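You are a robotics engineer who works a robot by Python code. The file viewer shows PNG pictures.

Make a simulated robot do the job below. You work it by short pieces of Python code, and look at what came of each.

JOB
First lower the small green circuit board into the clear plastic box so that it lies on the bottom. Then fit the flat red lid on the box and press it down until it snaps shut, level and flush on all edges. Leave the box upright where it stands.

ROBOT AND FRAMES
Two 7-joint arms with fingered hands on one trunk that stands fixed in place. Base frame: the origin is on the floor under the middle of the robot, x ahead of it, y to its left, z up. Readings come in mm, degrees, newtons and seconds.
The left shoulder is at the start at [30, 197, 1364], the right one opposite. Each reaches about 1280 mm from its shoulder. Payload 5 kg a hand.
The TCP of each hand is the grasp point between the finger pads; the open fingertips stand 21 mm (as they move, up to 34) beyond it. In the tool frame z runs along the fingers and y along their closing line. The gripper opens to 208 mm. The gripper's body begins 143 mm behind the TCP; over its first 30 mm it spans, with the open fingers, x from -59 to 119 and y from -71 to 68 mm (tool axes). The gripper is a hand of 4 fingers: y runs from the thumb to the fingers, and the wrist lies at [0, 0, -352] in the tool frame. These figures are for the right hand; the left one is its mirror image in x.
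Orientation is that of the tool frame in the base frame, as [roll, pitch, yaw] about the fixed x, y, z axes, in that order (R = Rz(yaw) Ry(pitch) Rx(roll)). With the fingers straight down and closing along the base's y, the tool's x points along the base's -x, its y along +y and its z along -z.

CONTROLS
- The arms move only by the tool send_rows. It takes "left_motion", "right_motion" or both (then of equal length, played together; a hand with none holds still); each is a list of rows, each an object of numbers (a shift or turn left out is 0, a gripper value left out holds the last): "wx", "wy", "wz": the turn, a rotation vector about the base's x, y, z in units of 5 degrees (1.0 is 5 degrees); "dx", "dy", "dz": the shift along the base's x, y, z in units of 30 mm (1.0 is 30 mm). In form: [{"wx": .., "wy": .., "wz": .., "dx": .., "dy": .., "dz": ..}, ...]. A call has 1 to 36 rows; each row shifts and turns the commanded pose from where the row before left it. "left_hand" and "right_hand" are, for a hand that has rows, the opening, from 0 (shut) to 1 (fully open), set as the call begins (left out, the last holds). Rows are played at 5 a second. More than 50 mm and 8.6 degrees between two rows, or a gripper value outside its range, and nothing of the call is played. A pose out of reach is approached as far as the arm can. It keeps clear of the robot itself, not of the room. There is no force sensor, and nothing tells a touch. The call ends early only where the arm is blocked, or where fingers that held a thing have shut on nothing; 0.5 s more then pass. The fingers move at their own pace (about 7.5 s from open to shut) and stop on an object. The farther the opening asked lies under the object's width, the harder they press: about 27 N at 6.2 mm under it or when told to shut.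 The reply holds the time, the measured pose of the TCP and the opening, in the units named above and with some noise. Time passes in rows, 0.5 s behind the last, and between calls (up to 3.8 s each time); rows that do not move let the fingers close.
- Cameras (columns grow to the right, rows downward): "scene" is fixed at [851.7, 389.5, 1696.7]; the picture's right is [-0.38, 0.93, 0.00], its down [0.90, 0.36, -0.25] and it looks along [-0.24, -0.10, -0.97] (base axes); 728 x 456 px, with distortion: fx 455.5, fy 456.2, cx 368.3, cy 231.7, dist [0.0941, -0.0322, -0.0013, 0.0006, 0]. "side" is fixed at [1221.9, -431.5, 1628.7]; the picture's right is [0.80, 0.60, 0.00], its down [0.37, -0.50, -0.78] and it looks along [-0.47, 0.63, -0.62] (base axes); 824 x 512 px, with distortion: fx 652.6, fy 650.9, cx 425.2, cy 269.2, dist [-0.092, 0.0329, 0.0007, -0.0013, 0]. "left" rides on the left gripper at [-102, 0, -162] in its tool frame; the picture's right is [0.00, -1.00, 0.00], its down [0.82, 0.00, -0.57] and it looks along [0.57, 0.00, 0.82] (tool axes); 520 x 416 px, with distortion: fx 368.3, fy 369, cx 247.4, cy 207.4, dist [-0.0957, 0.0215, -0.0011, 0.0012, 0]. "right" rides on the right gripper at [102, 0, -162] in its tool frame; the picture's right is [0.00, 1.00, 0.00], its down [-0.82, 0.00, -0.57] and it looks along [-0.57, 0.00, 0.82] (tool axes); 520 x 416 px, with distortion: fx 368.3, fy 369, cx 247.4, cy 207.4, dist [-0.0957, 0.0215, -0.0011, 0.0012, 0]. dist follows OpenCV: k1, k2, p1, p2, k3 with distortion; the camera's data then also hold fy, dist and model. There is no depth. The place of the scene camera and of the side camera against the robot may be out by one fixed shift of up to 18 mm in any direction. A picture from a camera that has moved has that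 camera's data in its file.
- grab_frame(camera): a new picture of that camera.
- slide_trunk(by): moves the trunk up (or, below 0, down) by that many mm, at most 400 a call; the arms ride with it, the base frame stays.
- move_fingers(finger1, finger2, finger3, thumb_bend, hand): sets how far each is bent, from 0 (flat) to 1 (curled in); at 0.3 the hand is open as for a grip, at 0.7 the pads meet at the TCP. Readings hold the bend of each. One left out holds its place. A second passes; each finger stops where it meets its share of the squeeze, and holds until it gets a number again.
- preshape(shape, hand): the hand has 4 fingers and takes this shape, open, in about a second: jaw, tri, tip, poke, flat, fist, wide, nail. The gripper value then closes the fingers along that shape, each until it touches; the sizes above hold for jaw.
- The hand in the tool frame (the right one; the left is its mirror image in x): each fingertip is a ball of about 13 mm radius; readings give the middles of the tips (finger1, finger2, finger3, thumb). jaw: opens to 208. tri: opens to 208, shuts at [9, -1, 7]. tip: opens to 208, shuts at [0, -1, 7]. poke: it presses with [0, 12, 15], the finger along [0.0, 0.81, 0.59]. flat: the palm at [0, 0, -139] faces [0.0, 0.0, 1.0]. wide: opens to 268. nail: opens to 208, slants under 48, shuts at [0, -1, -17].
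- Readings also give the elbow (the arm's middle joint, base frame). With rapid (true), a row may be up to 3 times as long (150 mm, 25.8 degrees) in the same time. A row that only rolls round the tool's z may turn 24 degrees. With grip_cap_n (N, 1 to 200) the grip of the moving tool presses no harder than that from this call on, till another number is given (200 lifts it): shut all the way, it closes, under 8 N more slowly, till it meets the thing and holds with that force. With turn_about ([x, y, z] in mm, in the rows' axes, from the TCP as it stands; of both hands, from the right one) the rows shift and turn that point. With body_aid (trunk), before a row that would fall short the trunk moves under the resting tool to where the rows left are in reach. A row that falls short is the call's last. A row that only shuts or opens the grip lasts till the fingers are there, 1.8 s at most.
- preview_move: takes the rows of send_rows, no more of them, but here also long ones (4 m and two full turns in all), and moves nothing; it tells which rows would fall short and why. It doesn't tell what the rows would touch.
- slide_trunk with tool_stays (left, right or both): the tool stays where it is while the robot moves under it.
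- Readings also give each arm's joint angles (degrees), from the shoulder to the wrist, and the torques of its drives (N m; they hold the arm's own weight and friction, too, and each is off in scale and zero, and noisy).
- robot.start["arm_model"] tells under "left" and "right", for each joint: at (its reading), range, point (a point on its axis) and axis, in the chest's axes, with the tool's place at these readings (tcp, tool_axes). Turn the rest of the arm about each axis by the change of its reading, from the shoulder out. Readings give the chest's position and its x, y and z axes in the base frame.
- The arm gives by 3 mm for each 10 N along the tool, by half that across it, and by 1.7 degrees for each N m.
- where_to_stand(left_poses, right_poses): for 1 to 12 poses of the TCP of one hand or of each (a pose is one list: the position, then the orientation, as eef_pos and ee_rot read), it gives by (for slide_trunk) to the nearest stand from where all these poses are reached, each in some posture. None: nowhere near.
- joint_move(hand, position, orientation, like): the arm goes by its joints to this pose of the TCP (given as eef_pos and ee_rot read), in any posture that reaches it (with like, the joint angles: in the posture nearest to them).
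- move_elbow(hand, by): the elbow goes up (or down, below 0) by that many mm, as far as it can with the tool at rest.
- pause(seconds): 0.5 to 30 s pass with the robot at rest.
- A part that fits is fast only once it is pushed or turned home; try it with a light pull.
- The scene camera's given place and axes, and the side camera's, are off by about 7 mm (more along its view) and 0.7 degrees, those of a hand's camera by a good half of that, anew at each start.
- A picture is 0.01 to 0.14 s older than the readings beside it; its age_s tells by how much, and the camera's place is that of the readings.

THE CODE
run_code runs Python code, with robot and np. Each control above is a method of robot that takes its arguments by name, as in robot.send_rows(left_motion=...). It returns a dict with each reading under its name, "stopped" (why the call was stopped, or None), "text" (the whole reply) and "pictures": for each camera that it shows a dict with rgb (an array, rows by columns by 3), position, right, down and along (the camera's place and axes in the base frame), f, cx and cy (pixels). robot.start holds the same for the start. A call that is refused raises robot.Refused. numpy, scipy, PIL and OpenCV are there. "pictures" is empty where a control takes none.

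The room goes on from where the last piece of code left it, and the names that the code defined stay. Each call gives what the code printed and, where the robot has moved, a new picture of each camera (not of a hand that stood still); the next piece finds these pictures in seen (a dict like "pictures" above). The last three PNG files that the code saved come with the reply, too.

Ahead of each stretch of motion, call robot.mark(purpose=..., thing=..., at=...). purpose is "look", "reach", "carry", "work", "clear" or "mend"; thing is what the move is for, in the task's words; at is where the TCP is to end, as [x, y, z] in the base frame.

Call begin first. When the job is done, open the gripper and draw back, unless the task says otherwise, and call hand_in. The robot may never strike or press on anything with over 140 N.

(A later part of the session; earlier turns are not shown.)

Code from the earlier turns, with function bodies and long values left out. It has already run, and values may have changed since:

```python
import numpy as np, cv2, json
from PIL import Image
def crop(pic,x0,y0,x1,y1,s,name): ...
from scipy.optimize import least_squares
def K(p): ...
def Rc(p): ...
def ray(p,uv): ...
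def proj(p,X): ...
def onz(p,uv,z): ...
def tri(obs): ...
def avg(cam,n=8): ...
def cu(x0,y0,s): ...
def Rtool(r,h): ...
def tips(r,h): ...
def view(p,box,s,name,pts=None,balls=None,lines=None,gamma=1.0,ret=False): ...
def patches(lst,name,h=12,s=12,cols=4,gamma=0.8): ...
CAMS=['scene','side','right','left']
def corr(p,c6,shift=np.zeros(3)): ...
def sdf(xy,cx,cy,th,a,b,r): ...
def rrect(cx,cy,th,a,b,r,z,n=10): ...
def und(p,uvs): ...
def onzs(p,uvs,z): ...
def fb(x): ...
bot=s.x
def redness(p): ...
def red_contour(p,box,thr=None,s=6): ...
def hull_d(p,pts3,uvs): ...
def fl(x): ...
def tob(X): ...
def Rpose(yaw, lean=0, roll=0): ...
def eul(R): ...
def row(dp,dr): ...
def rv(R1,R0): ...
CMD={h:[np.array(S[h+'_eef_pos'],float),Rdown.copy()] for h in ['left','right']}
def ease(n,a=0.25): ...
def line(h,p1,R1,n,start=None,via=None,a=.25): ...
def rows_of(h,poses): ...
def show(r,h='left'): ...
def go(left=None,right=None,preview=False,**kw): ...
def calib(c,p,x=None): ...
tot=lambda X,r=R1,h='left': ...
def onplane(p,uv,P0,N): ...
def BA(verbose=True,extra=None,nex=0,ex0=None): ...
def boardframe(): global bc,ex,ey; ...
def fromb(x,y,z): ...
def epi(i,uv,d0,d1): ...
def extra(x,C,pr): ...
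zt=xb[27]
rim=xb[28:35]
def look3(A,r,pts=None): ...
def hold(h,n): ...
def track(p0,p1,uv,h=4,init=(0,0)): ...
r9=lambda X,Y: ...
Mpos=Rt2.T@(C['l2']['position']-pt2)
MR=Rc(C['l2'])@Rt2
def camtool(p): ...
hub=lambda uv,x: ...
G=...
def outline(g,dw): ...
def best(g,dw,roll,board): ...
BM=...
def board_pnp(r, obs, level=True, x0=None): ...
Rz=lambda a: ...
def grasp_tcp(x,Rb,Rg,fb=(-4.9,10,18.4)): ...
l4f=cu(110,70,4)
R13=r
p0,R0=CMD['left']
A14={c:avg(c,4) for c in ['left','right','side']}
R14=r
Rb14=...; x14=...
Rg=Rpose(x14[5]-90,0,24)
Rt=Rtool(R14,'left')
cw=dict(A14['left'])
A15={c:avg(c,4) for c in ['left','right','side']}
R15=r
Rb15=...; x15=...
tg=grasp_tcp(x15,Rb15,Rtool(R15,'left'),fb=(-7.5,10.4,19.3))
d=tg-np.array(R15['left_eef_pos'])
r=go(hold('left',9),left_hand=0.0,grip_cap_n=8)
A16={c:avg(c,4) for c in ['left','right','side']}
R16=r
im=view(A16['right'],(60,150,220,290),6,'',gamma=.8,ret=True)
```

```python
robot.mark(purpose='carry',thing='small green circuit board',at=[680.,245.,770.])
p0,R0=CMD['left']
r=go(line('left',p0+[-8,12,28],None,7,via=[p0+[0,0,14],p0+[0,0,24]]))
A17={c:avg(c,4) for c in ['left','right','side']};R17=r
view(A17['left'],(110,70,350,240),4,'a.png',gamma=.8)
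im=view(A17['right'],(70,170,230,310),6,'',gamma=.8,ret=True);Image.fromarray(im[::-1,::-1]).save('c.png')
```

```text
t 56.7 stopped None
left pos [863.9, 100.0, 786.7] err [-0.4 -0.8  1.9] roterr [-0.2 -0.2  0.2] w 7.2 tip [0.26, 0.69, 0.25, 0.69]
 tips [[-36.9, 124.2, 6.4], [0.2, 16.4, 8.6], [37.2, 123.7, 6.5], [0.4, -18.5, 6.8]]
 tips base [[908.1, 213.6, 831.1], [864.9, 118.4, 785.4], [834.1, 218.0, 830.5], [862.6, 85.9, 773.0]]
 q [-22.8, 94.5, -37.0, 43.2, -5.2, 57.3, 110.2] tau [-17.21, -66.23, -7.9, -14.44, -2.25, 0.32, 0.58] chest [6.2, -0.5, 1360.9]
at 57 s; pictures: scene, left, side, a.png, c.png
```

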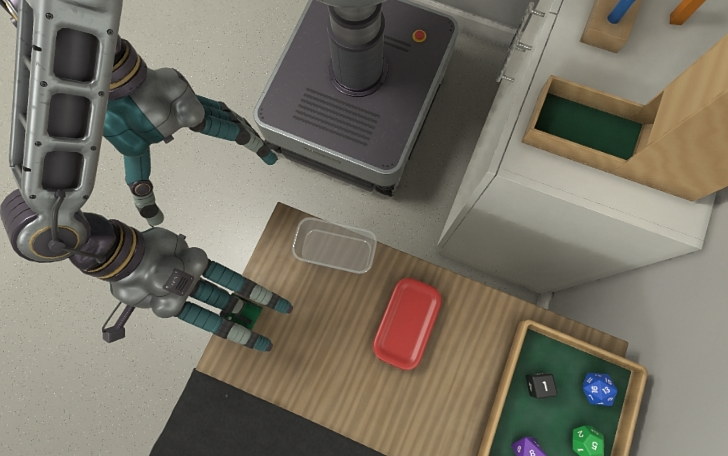

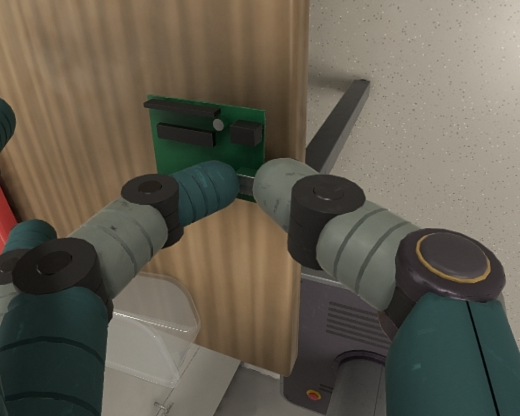

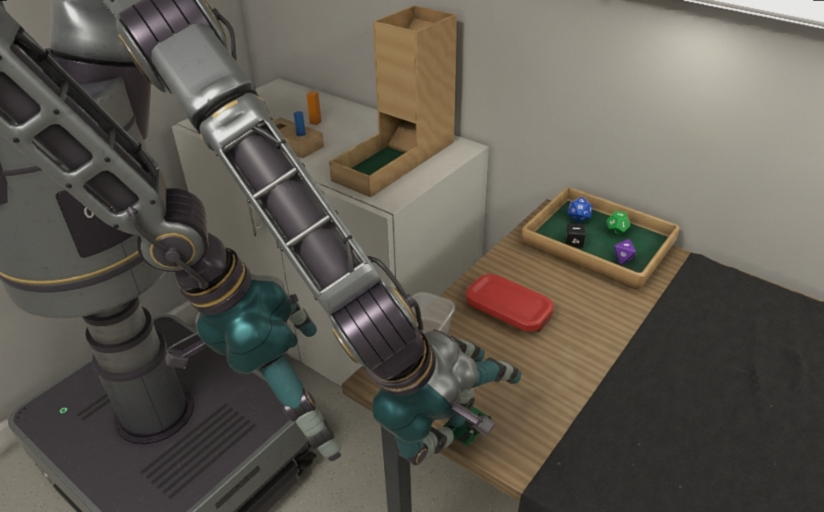

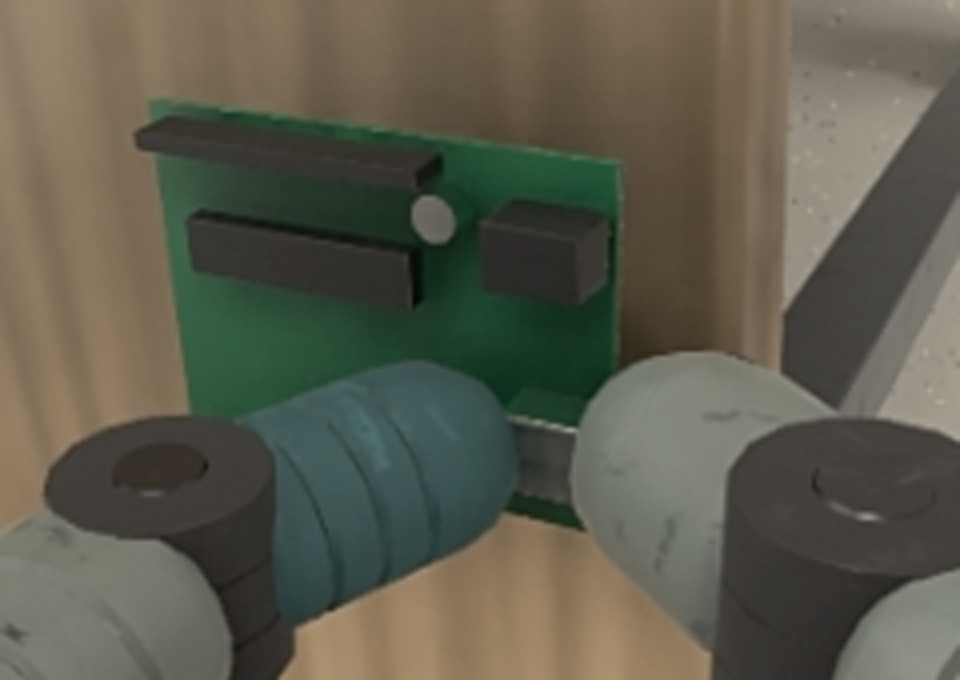

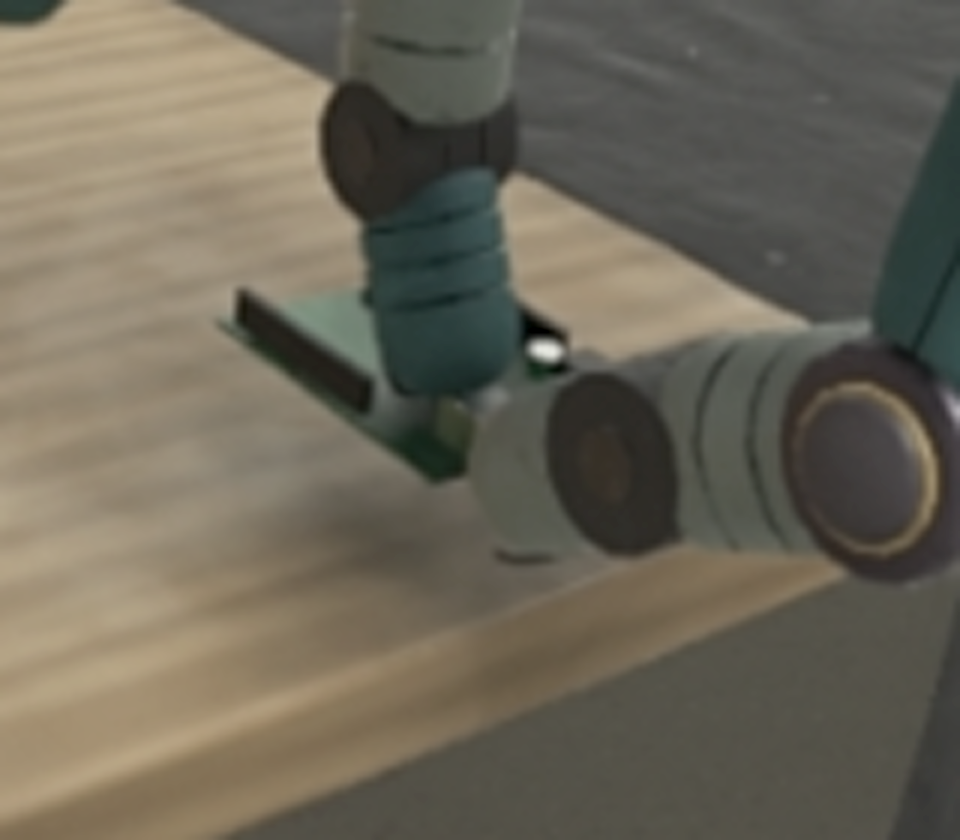

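```python
BM['usbE']=(-28.2,5.6,10.6)
o16=dict(D=l4f(620,162),C=l4f(143,95),cap=l4f(431,219),chip=l4f(294,260))
x16,Rb16=board_pnp(R16,o16,x0=list(x15))
o17=dict(D=l4f(624,162),C=l4f(148,98),cap=l4f(433.5,219),chip=l4f(298,261))
x17,Rb17=board_pnp(R17,o17,x0=[878,133,769,0,0,86])
Rt=Rtool(R17,'left');pt=np.array(R17['left_eef_pos'])
TB=(Rt.T@Rb17,Rt.T@(x17[:3]-pt))
cor=np.array([TB[0]@np.array([a,b,0])+TB[1] for a in(-34.7,34.7) for b in (-26.5,26.5)]);print(cor)
bd=[(cor[:2,1].mean(),-cor[:2,2].mean()),(cor[2:,1].mean(),-cor[2:,2].mean())]
for roll in [14,12,10,8,6,4,0]:
    print(roll,[best(G['tip25'],w-25,roll,bd) for w in (7,14,18)])
```

```text
board [885.1 120.  742.    0.   -0.2  86.9] res [ 0.2 -0.2  0.2 -0.3 -0.7  0.3  0.3  0.2]
finger,thumb,f3 in board [array([-13.4,  11.6,  14.8]), array([-46.1,  12.1,   2.4]), array([84.4, 47.6, 59.8])]
board [876.8 131.1 770.    0.   -0.1  87.2] res [-0.  -0.3  0.1 -0.4 -0.3  0.4  0.3  0.2]
finger,thumb,f3 in board [array([-13.2,  11.2,  15.5]), array([-45.8,  11.9,   3.1]), array([84.8, 46.9, 60.4])]
[[-37.8  -9.1  14.5]
 [ 15.2  -9.7  14. ]
 [-36.7  54.5  42.4]
 [ 16.3  53.8  41.8]]
14 [(array([13.7,  2. ]), np.float64(3.2), np.float64(6.4)), (array([16.2,  4.5]), np.float64(3.9), np.float64(6.7)), (array([17.7,  6. ]), np.float64(3.5), np.float64(6.9))]
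12 [(array([14.1,  0. ]), np.float64(-1.2), np.float64(7.1)), (array([14.1,  0. ]), np.float64(3.0), np.float64(7.1)), (array([14.1,  0. ]), np.float64(4.6), np.float64(7.1))]
10 [(array([16.4,  0. ]), np.float64(-7.4), np.float64(8.2)), (array([16.4,  0. ]), np.float64(-4.4), np.float64(8.2)), (array([16.4,  0. ]), np.float64(-1.9), np.float64(8.2))]
8 [(array([18.8,  0. ]), np.float64(-13.8), np.float64(9.3)), (array([18.8,  0. ]), np.float64(-10.6), np.float64(9.3)), (array([18.8,  0. ]), np.float64(-8.9), np.float64(9.3))]
6 [(array([21.1,  0. ]), np.float64(-18.7), np.float64(10.6)), (array([21.1,  0. ]), np.float64(-15.4), np.float64(10.6)), (array([21.1,  0. ]), np.float64(-13.5), np.float64(10.6))]
4 [(array([23.4,  0. ]), np.float64(-23.8), np.float64(11.9)), (array([23.4,  0. ]), np.float64(-20.4), np.float64(11.9)), (array([23.4,  0. ]), np.float64(-18.4), np.float64(11.9))]
0 [(array([27.9,  0. ]), np.float64(-30.5), np.float64(14.7)), (array([27.9,  0. ]), np.float64(-27.0), np.float64(14.7)), (array([27.9,  0. ]), np.float64(-25.0), np.float64(14.7))]
at 57 s; pictures: none, as the robot has not moved
```

```python
ua=np.array([np.cos(np.radians(rim[2])),np.sin(np.radians(rim[2])),0]);ub=np.array([-ua[1],ua[0],0])
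Rp=Rpose(x14[5]-90+rim[2]-x17[5],0,10.5)
pb=np.r_[rim[:2],0]+3*ua+10.7*ub+[0,0,zt+2+31.5];print(pb)
robot.mark(purpose='carry',thing='small green circuit board',at=[float(v) for v in pb])
ps=line('left',pb+[0,0,64],Rp,18,via=[[850,130,875],pb+[0,0,115]])
print(np.array([p for p,_ in ps]).round(0).tolist())
r=go(ps)
A18={c:avg(c,6) for c in CAMS};R18=r
def camw(r,p):
    Rt=Rtool(r,'left');q=dict(p);q['position']=np.array(r['left_eef_pos'])+Rt@Mpos;q['right'],q['down'],q['along']=MR@Rt.T;return q
view(camw(r,A18['left']),(0,0,520,416),2,'a.png',lines=[rrect(*rim),rrect(*rim[:3],*bot[:3],zt+5)])
im=view(calib('right',A18['right']),(260,190,440,380),5,'',gamma=.9,ret=True,lines=[rrect(*rim)]);Image.fromarray(im[::-1,::-1]).save('c.png')
```

```text
[677.1 253.6 775. ]
[[863.0, 102.0, 789.0], [861.0, 106.0, 797.0], [856.0, 111.0, 808.0], [847.0, 120.0, 821.0], [834.0, 132.0, 834.0], [819.0, 145.0, 845.0], [802.0, 159.0, 854.0], [784.0, 174.0, 860.0], [765.0, 188.0, 865.0], [747.0, 202.0, 867.0], [729.0, 215.0, 868.0], [713.0, 227.0, 867.0], [700.0, 237.0, 863.0], [688.0, 245.0, 858.0], [681.0, 251.0, 852.0], [678.0, 253.0, 846.0], [677.0, 253.0, 841.0], [677.0, 254.0, 839.0]]
t 61.4 stopped None
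left pos [677.6, 253.1, 842.1] err [ 0.5 -0.5  3.1] roterr [-0.1  0.1  0.1] w 7.2 tip [0.26, 0.69, 0.25, 0.69]
 tips [[-36.9, 124.2, 6.4], [0.2, 16.4, 8.6], [37.2, 123.7, 6.5], [0.4, -18.5, 6.8]]
 tips base [[695.5, 380.6, 858.2], [674.7, 270.5, 836.6], [622.3, 368.9, 858.1], [679.8, 236.3, 832.1]]
 q [-19.9, 64.4, -33.8, 97.1, -0.1, 26.1, 101.9] tau [-15.15, -51.61, -4.78, -9.86, -0.62, -0.21, 0.55] chest [6.4, 1.0, 1361.9]
at 61 s; pictures: scene, left, side, a.png, c.png
```

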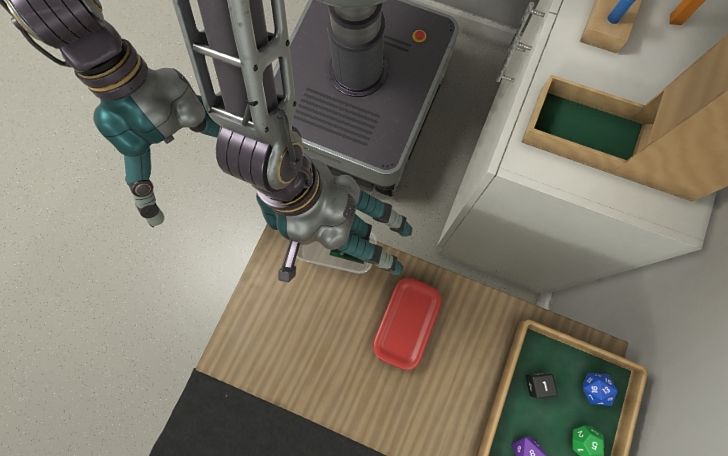

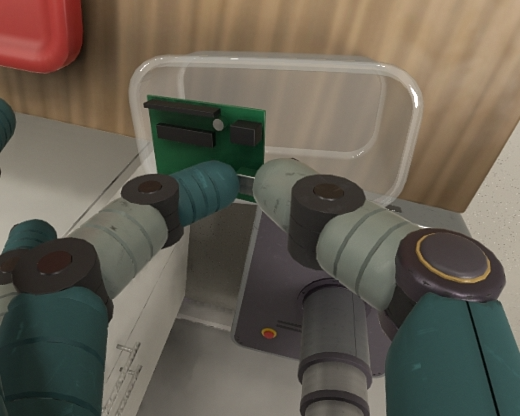

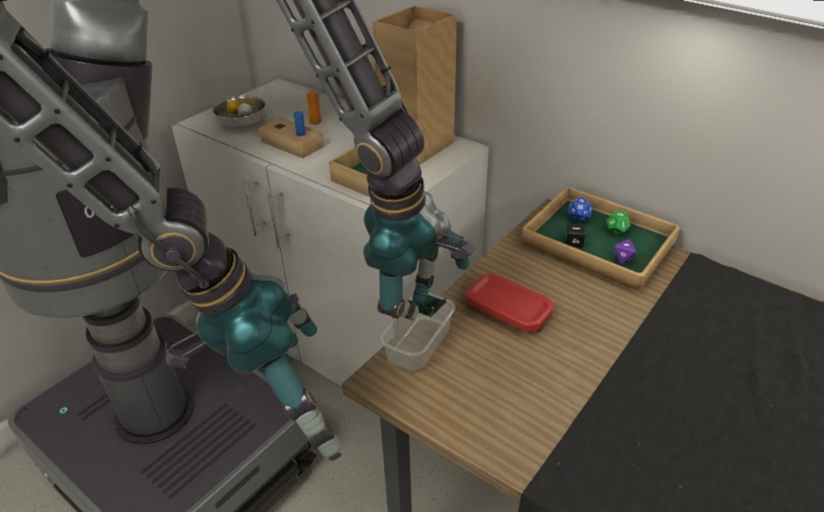

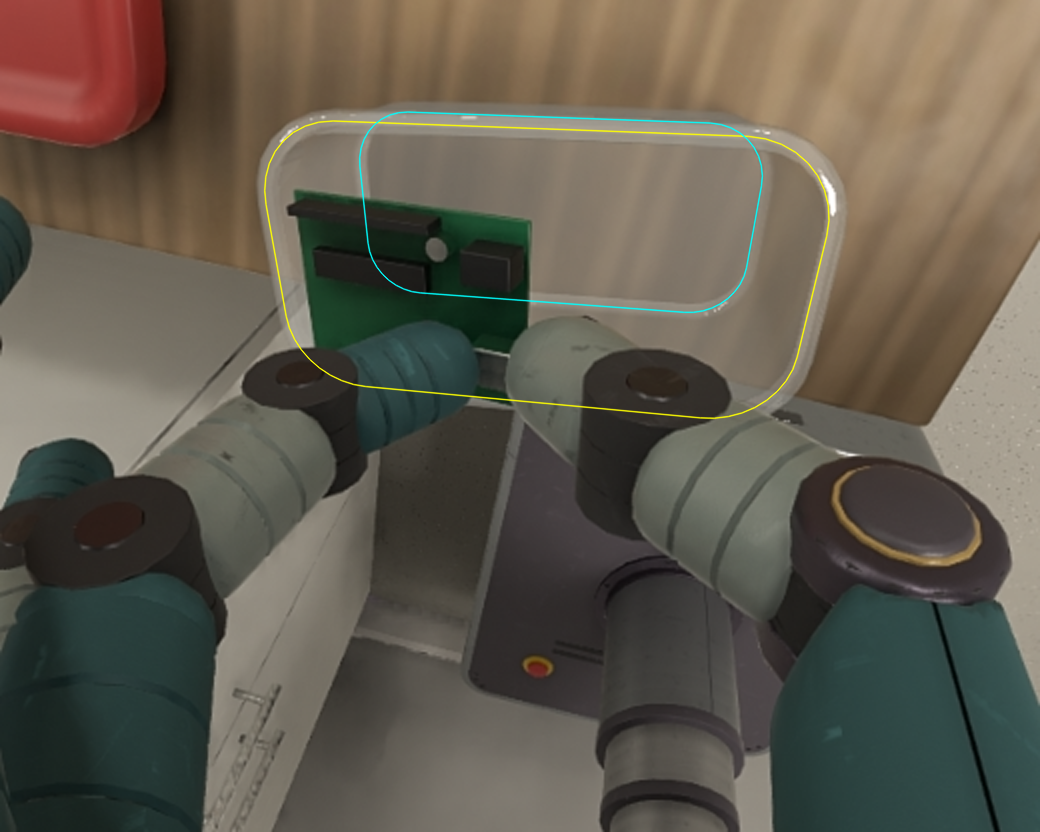

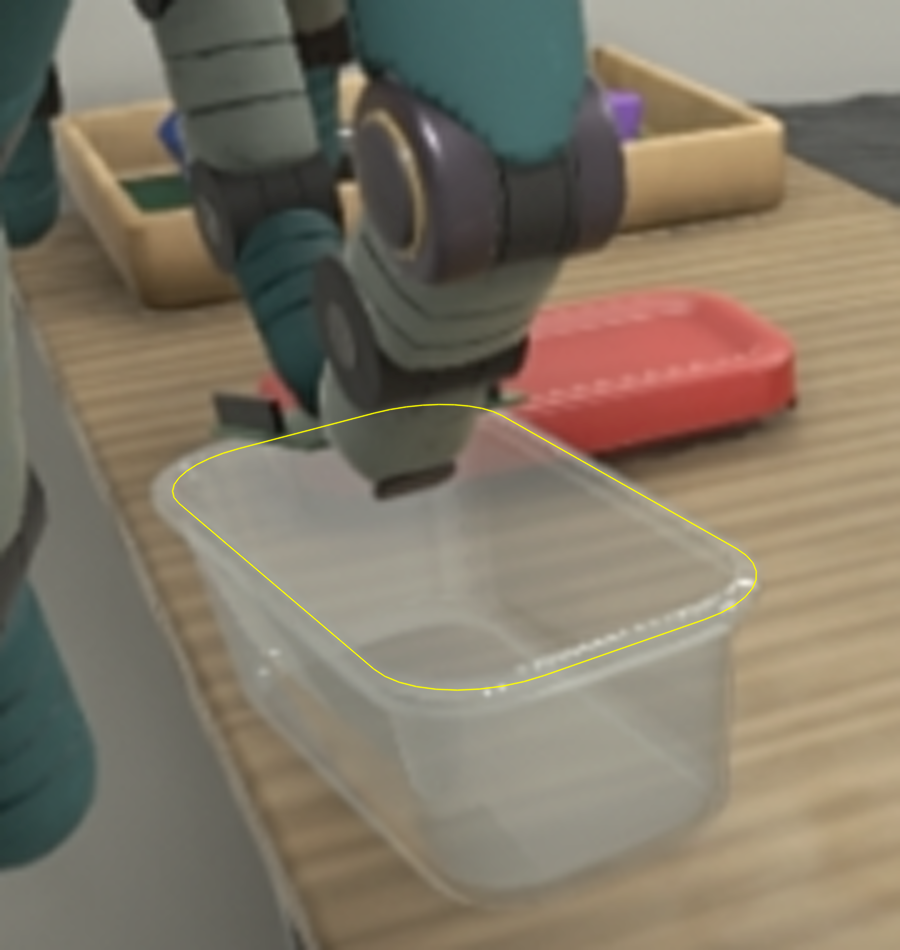

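```python
def enh(p,box,s,name,lo=None,hi=None,lines=None,flip=False,ret=False):
    q=dict(p);x0,y0,x1,y1=box;sub=p['rgb'][y0:y1,x0:x1].astype(float)
    lo=np.percentile(sub,5) if lo is None else lo;hi=np.percentile(sub,99.5) if hi is None else hi
    q['rgb']=np.clip((p['rgb'].astype(float)-lo)/(hi-lo)*255,0,255).astype(np.uint8)
    im=view(q,box,s,'',ret=True,lines=lines)
    if flip: im=im[::-1,::-1]
    if ret: return im
    Image.fromarray(im).save(name)
c18=camw(R18,A18['left'])
enh(c18,(120,40,280,200),6,'a.png',90,200)
enh(c18,(275,45,435,220),6,'b.png',90,200)
```

```text
at 61 s; pictures: a.png, b.png
```

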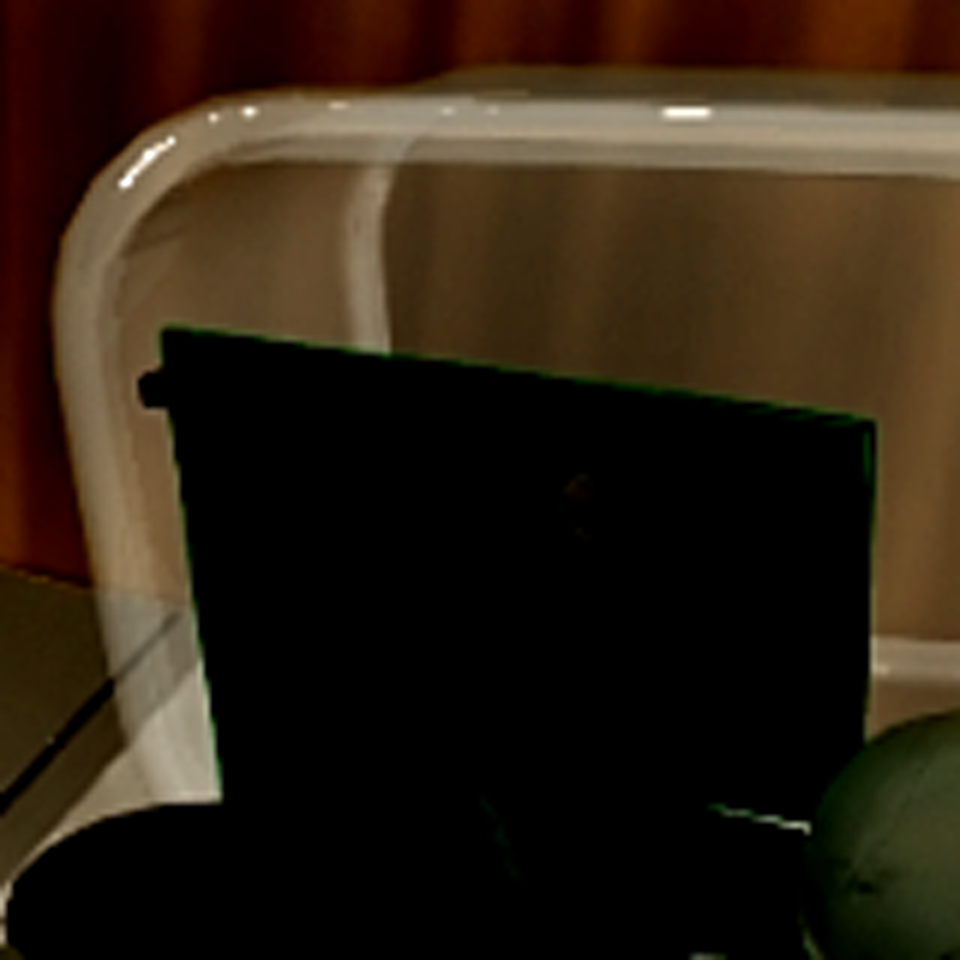

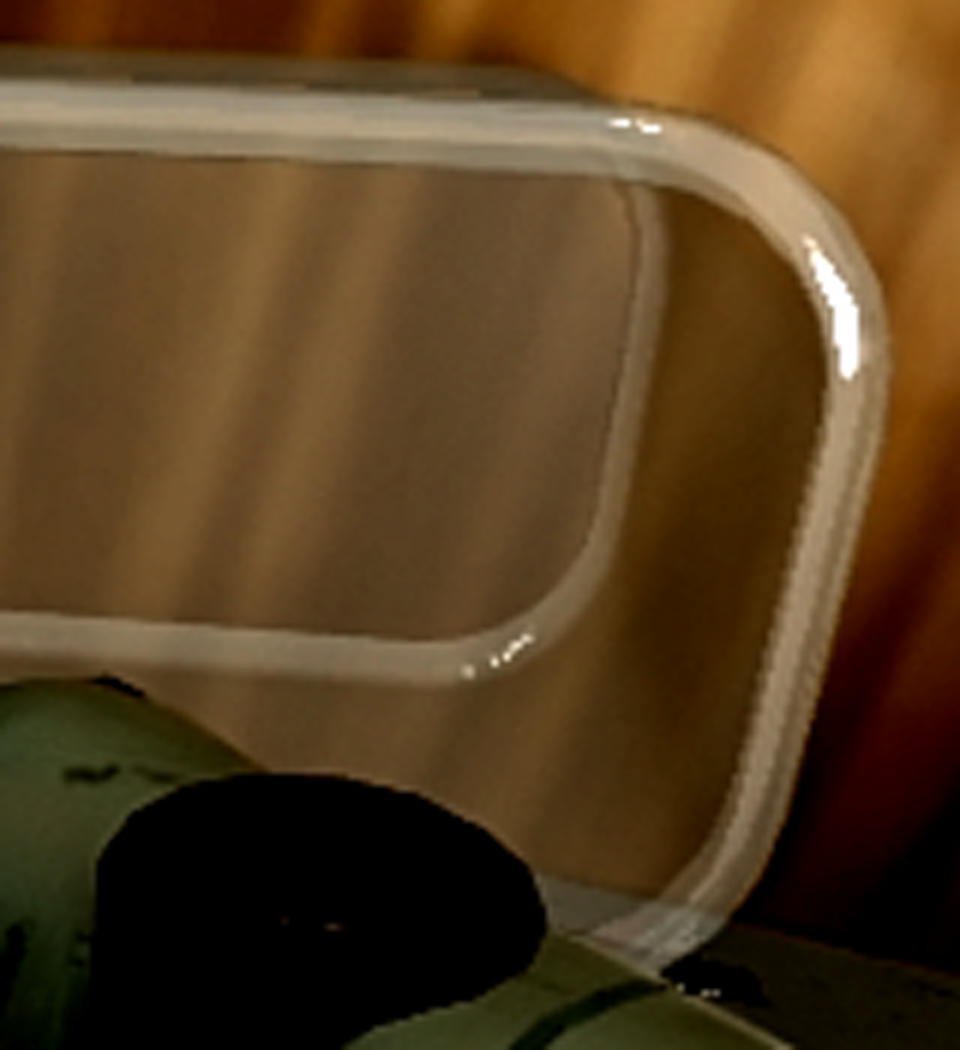

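```python
ea=cu(120,40,6);eb=cu(275,45,6)
RO=[ea(*q) for q in [(150,795),(118,705),(97,595),(70,440),(53,320),(62,235),(100,170),(160,115),(230,90),(330,87),(600,99),(950,108)]]+[eb(*q) for q in [(300,90),(600,102),(700,115),(780,155),(850,225),(885,305),(888,390),(858,540),(822,700),(788,820),(745,905),(690,955)]]
FI=[ea(*q) for q in [(386,215),(388,340),(880,636),(955,640)]]+[eb(*q) for q in [(200,623),(420,638),(510,620),(570,570),(598,490),(620,350),(637,230)]]
def fr(x):
    return np.r_[sdf(onzs(c18,RO,x[6])[:,:2],*x[:6])/.3,sdf(onzs(c18,FI,x[10])[:,:2],*x[:3],*x[7:10])/.4,(x[6]-(rim[6]-1.5))/1.0,(x[10]-zt-2)/1.5]
s=least_squares(fr,[*rim[:3],81,45,26,799,66,31,17,zt+2]);RIMO=s.x[:7].copy();print(s.x,s.fun)
o18=dict(D=ea(877,420),C=ea(160,325),cap=ea(590,510))
print(o17['D'],o18['D'],o17['C'],o18['C'])
```

```text
[687.6 251.2  99.6  82.7  46.3  26.7 799.5  68.6  30.9  17.5 742.5] [-0.3  0.   0.2 -0.4 -0.7  0.5 -0.3  0.6  0.7  0.8 -1.  -0.5 -0.6  0.3
  0.4 -0.3 -0.3 -0.4 -1.5 -0.3  1.3  0.6  0.9  0.2  0.   0.7  0.6  0.1
  0.1 -0.5 -0.8 -0.2 -0.1 -1.1  1.2  0.7 -0.7]
(265.625, 110.125) (265.75, 109.58333333333333) (146.625, 94.125) (146.25, 93.75)
at 61 s; pictures: none, as the robot has not moved
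```

```python
Rp=Rpose(x14[5]-90+rim[2]-x17[5],0,9.5)
pb=np.r_[RIMO[:2],0]-1.0*ua+10.7*ub+[0,0,775.0]
bias=np.array(R18['left_eef_pos'])-CMD['left'][0];print(pb,bias)
robot.mark(purpose='carry',thing='small green circuit board',at=[float(v) for v in pb])
r=go(line('left',pb-bias,Rp,11,via=[pb-bias+[0,0,55],pb-bias+[0,0,15]]))
A19={c:avg(c,4) for c in CAMS};R19=r
view(camw(r,A19['left']),(0,0,520,416),2,'a.png',lines=[rrect(*RIMO),rrect(*RIMO[:3],68.6,30.9,17.5,742.5)])
im=view(calib('right',A19['right']),(260,185,440,345),6,'',gamma=.9,ret=True);Image.fromarray(im[::-1,::-1]).save('c.png')
view(calib('side',A19['side']),(365,285,475,385),8,'b.png',gamma=.7)
```

```text
[677.3 248.5 775. ] [ 0.5 -0.5  3.1]
t 64.1 stopped None
left pos [676.9, 247.3, 775.8] err [ 0.1 -1.6  3.9] roterr [-0.6 -0.3  0.1] w 7.1 tip [0.26, 0.69, 0.25, 0.69]
 tips [[-36.9, 124.2, 6.4], [1.0, 15.9, 7.3], [37.2, 123.7, 6.5], [0.4, -18.5, 6.8]]
 tips base [[694.6, 375.1, 788.8], [673.4, 263.8, 771.0], [621.4, 363.5, 788.4], [679.1, 230.2, 766.2]]
 q [-16.1, 70.1, -31.5, 93.9, 1.4, 22.2, 101.0] tau [-15.8, -49.23, -2.49, -9.62, -0.62, -0.34, 0.48] chest [6.0, 0.9, 1362.0]
at 64 s; pictures: scene, left, side, a.png, c.png, b.png
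```

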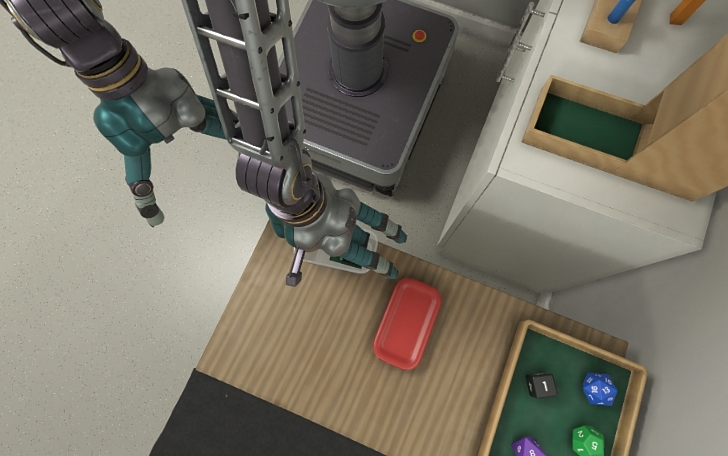

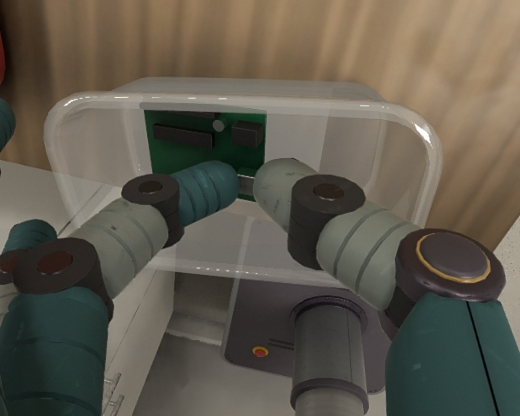

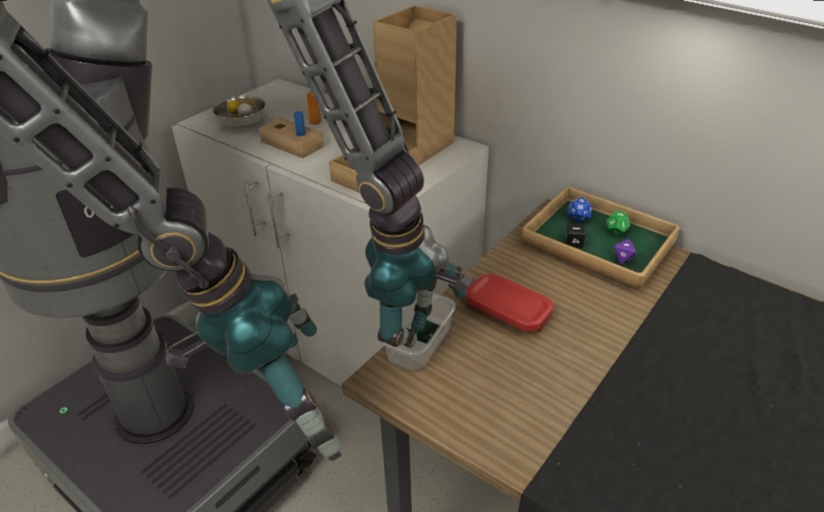

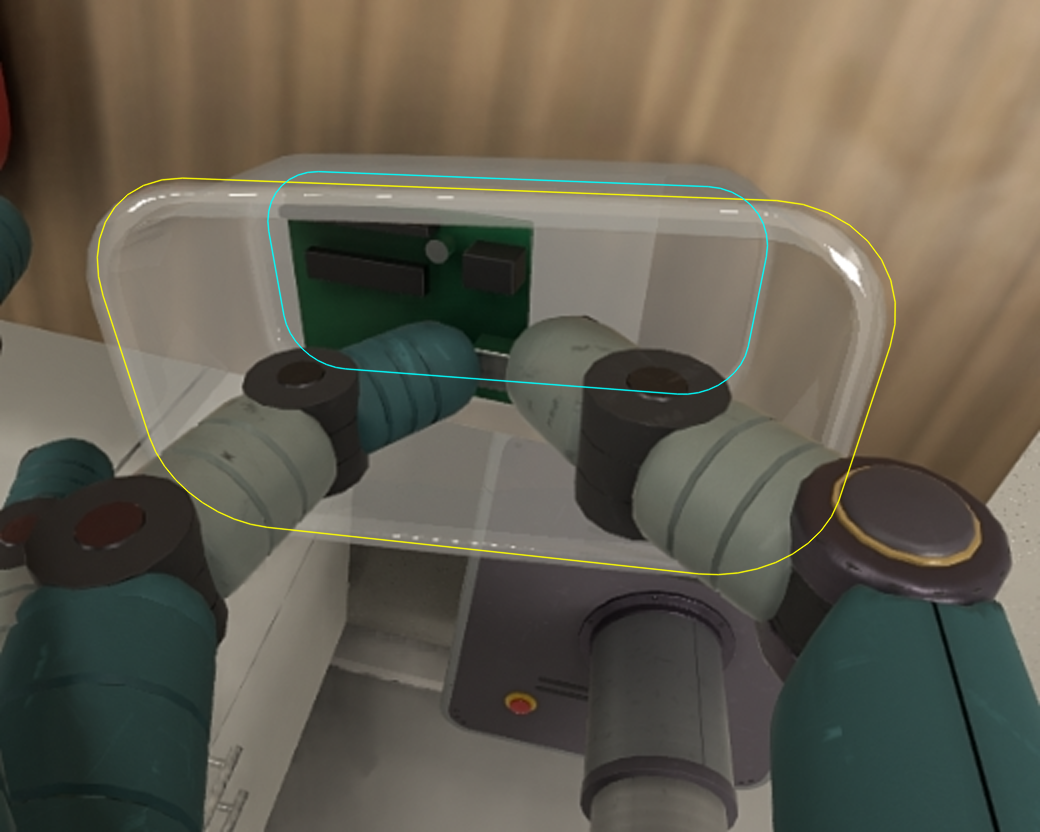

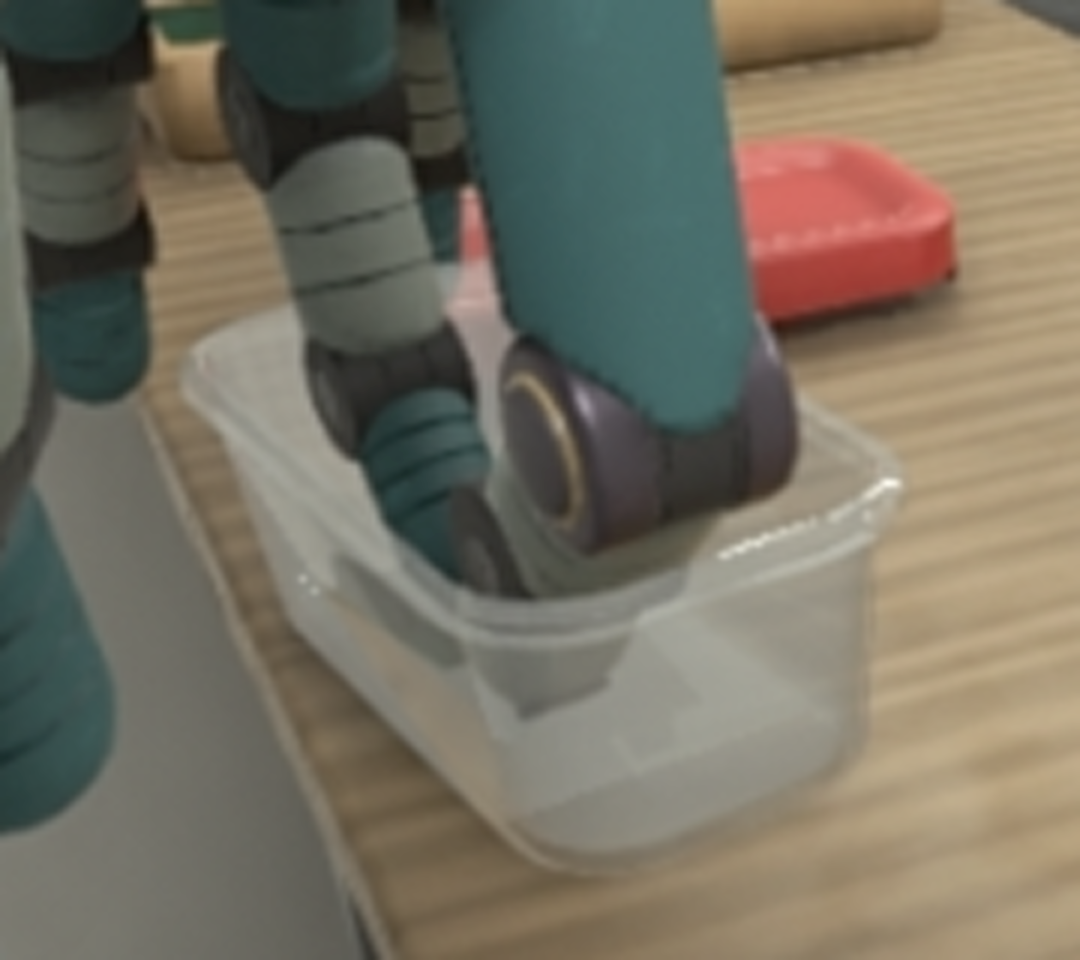

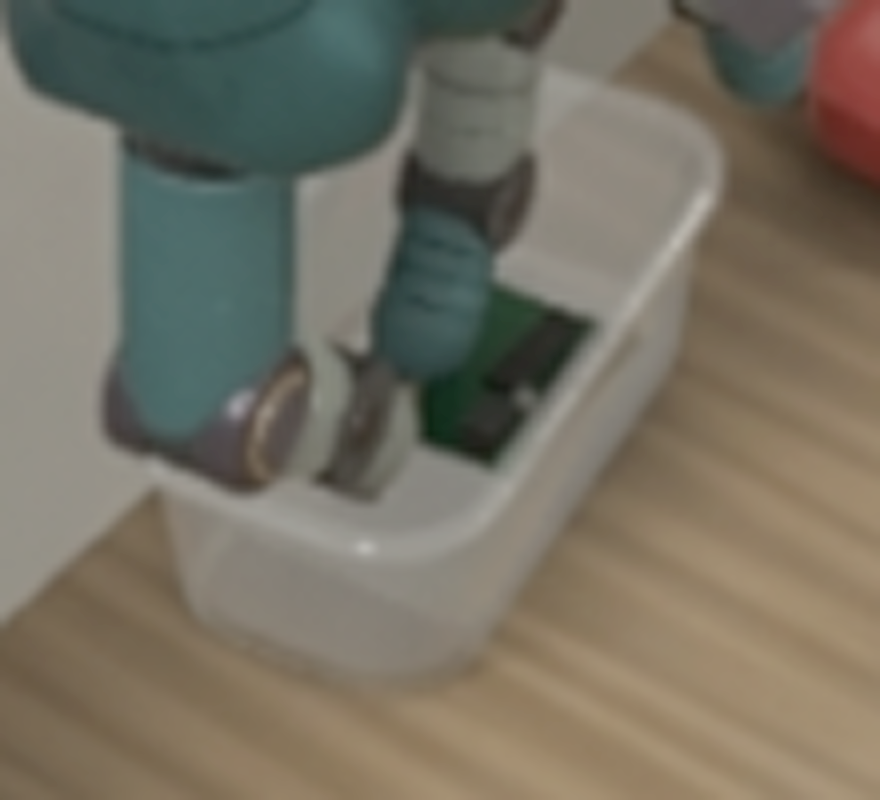

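```python
robot.mark(purpose='clear',thing='small green circuit board',at=[677.,250.,850.])
ps=line('left',CMD['left'][0]+1.5*ua,None,2);ps+=[ps[-1]]*2
r=go(ps,left_hand=0.085)
A20={c:avg(c,4) for c in CAMS};R20=r
view(camw(r,A20['left']),(0,0,520,416),2,'a.png')
im=view(calib('right',A20['right']),(260,185,440,345),6,'',gamma=.9,ret=True);Image.fromarray(im[::-1,::-1]).save('c.png')
view(calib('side',A20['side']),(365,285,475,385),8,'b.png',gamma=.7,lines=[rrect(*rim)])
```

```text
t 65.8 stopped None
left pos [677.0, 247.9, 775.1] err [ 0.4 -2.5  3.2] roterr [-0.5 -0.3  0.1] w 18.5 tip [0.26, 0.67, 0.25, 0.66]
 tips [[-36.9, 124.2, 6.4], [0.6, 21.0, 8.1], [37.2, 123.7, 6.5], [-0.9, -23.9, 5.5]]
 tips base [[694.7, 375.7, 788.3], [673.1, 269.6, 770.4], [621.5, 364.0, 787.9], [681.4, 225.6, 765.9]]
 q [-16.0, 70.0, -31.5, 93.9, 1.4, 22.2, 100.9] tau [-15.29, -51.33, -3.39, -8.3, -0.48, -0.4, 0.29] chest [6.2, 1.0, 1361.9]
at 66 s; pictures: scene, left, side, a.png, c.png, b.png
```

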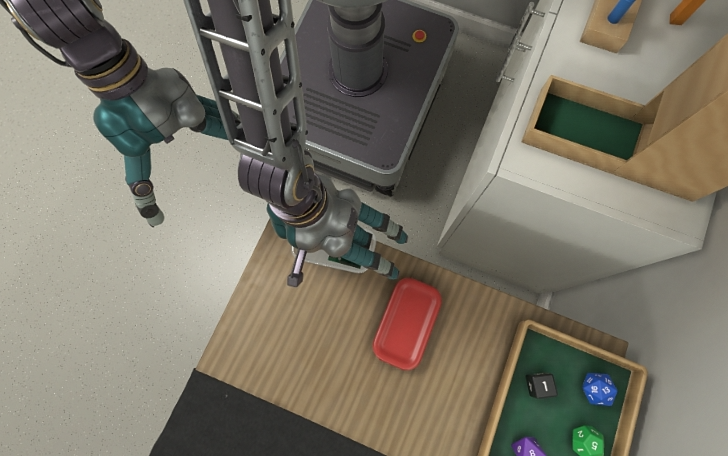

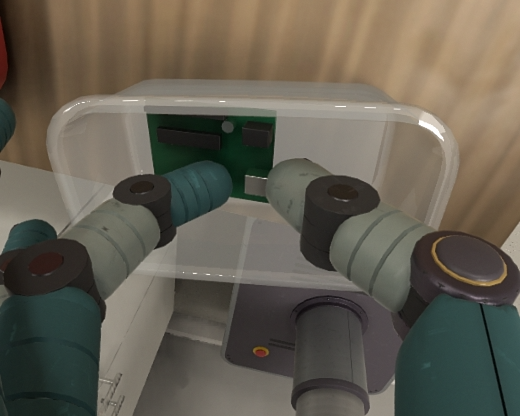

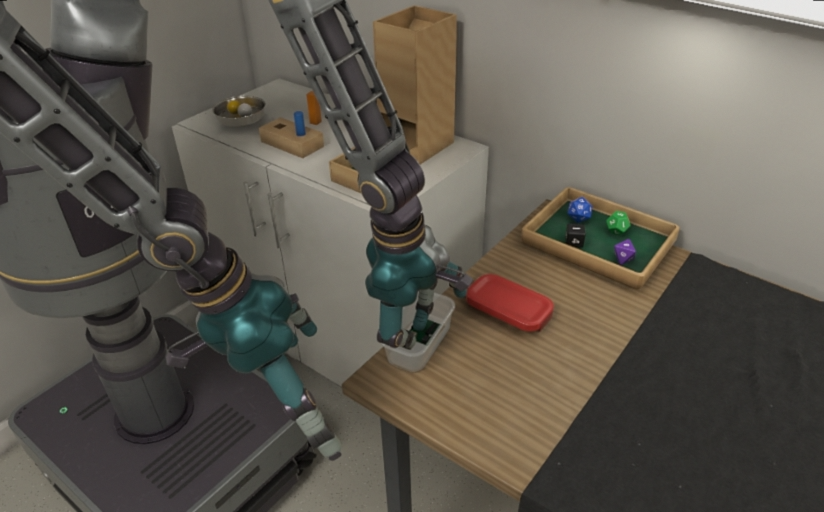

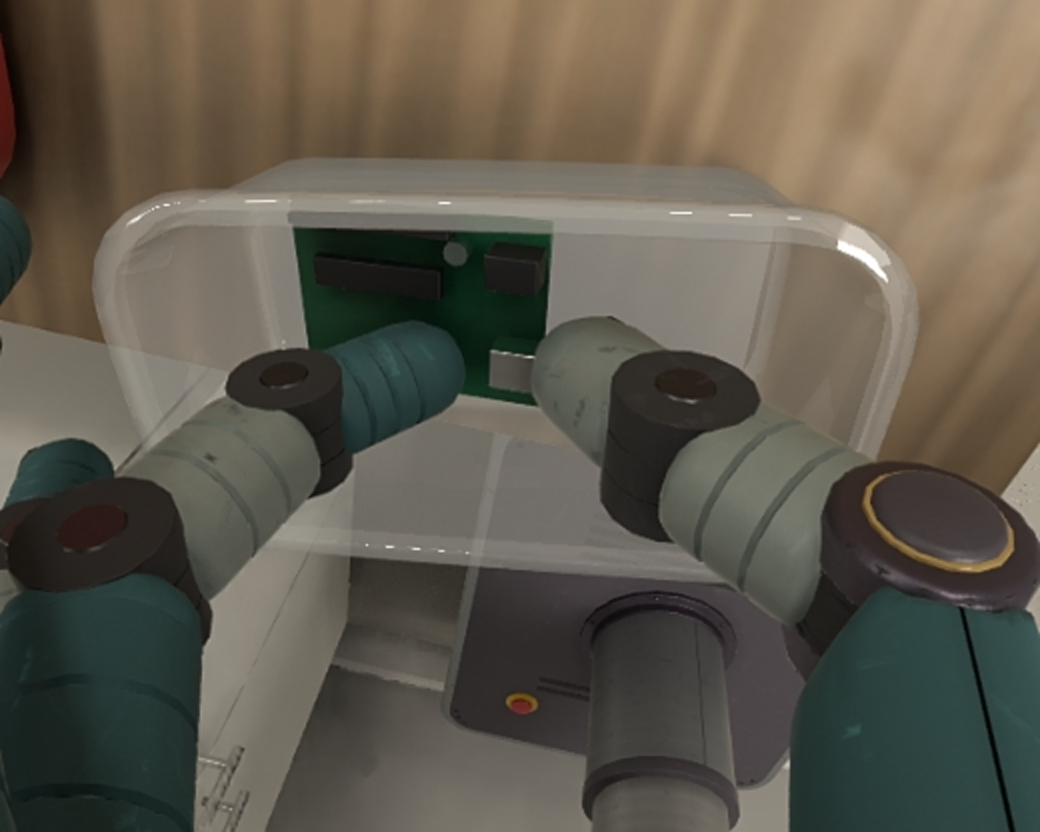

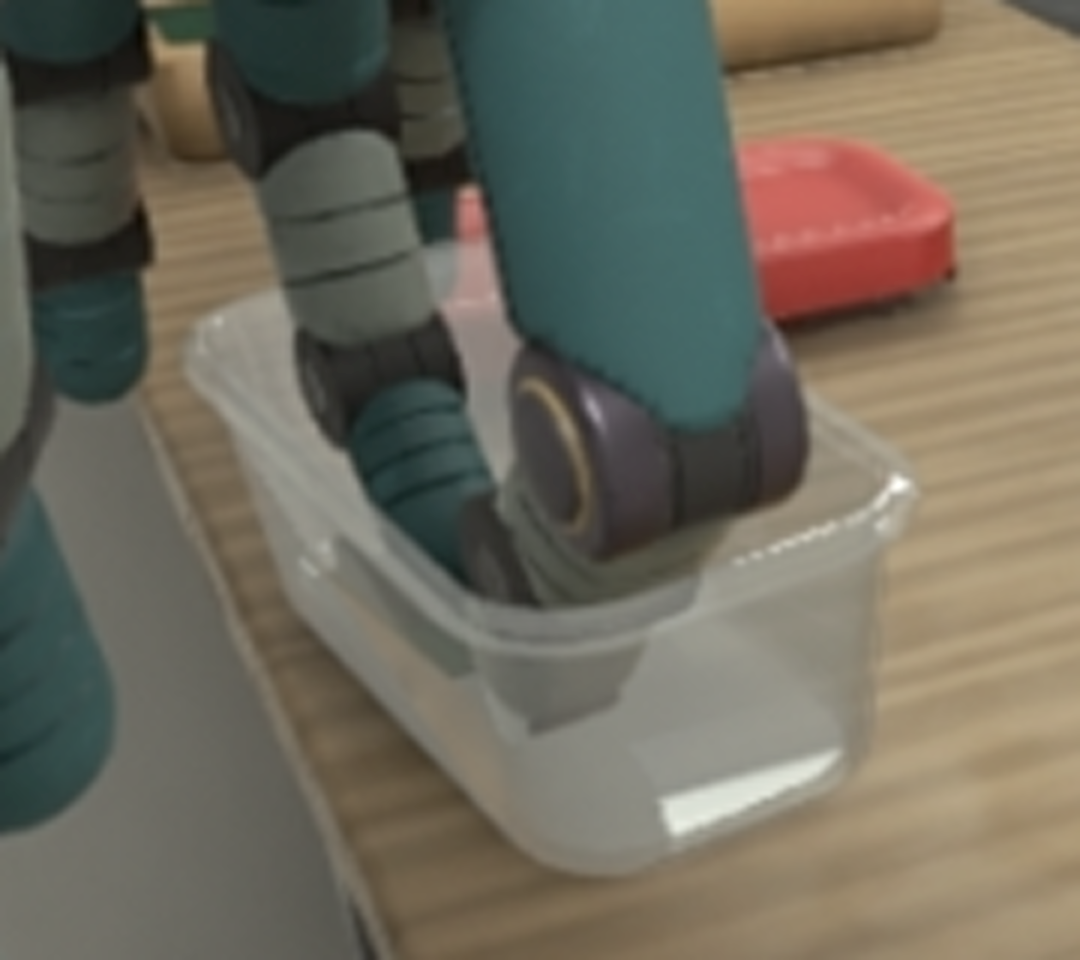

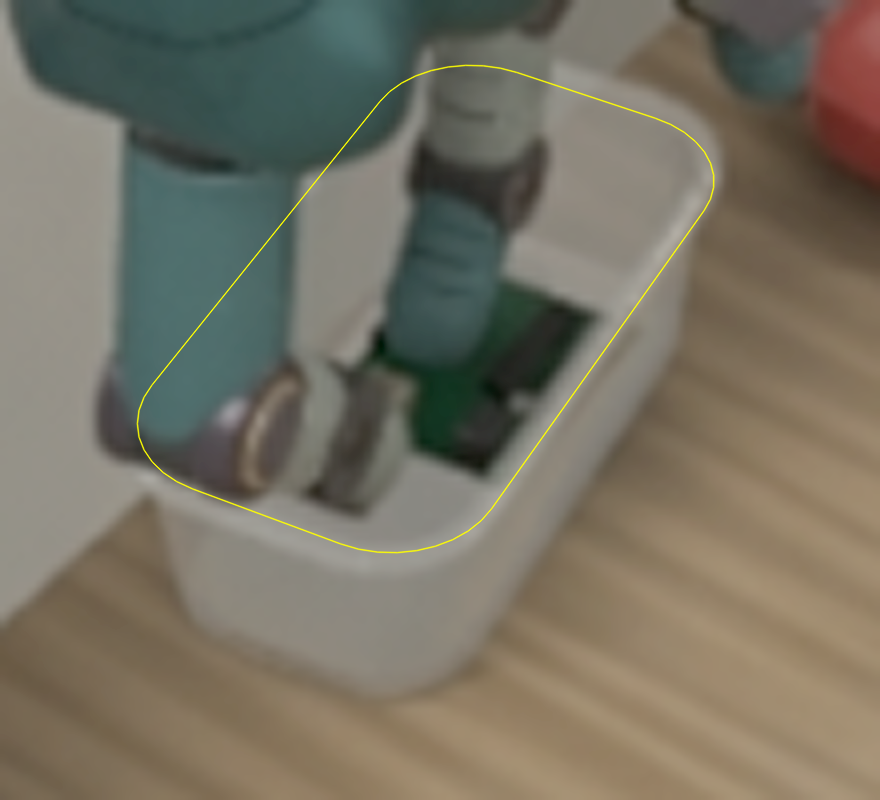

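```python
p0,R0=CMD['left']
r=go(line('left',p0-5*ua+[0,0,17],None,7,via=[p0+[0,0,7]]))
A21={c:avg(c,4) for c in CAMS};R21=r
view(camw(r,A21['left']),(0,0,520,416),2,'a.png')
im=view(calib('right',A21['right']),(260,185,440,345),6,'',gamma=.9,ret=True);Image.fromarray(im[::-1,::-1]).save('c.png')
view(calib('side',A21['side']),(365,285,475,385),8,'b.png',gamma=.7,lines=[rrect(*rim)])
```

```text
t 67.7 stopped None
left pos [678.9, 244.6, 789.9] err [ 1.5 -0.9  1. ] roterr [ 0.  -0.1  0.1] w 18.9 tip [0.01, 0.67, 0.0, 0.66]
 tips [[-36.9, 159.9, -15.5], [0.3, 20.6, 8.6], [36.4, 163.7, -18.7], [-0.9, -23.9, 5.5]]
 tips base [[691.8, 403.5, 831.6], [675.3, 266.0, 784.8], [618.9, 395.6, 835.3], [683.2, 222.3, 780.5]]
 q [-17.6, 69.1, -32.3, 94.6, 1.5, 23.2, 101.4] tau [-14.59, -52.16, -4.53, -8.81, -0.7, -0.21, 0.34] chest [6.4, 0.9, 1361.9]
at 68 s; pictures: scene, left, side, a.png, c.png, b.png
```

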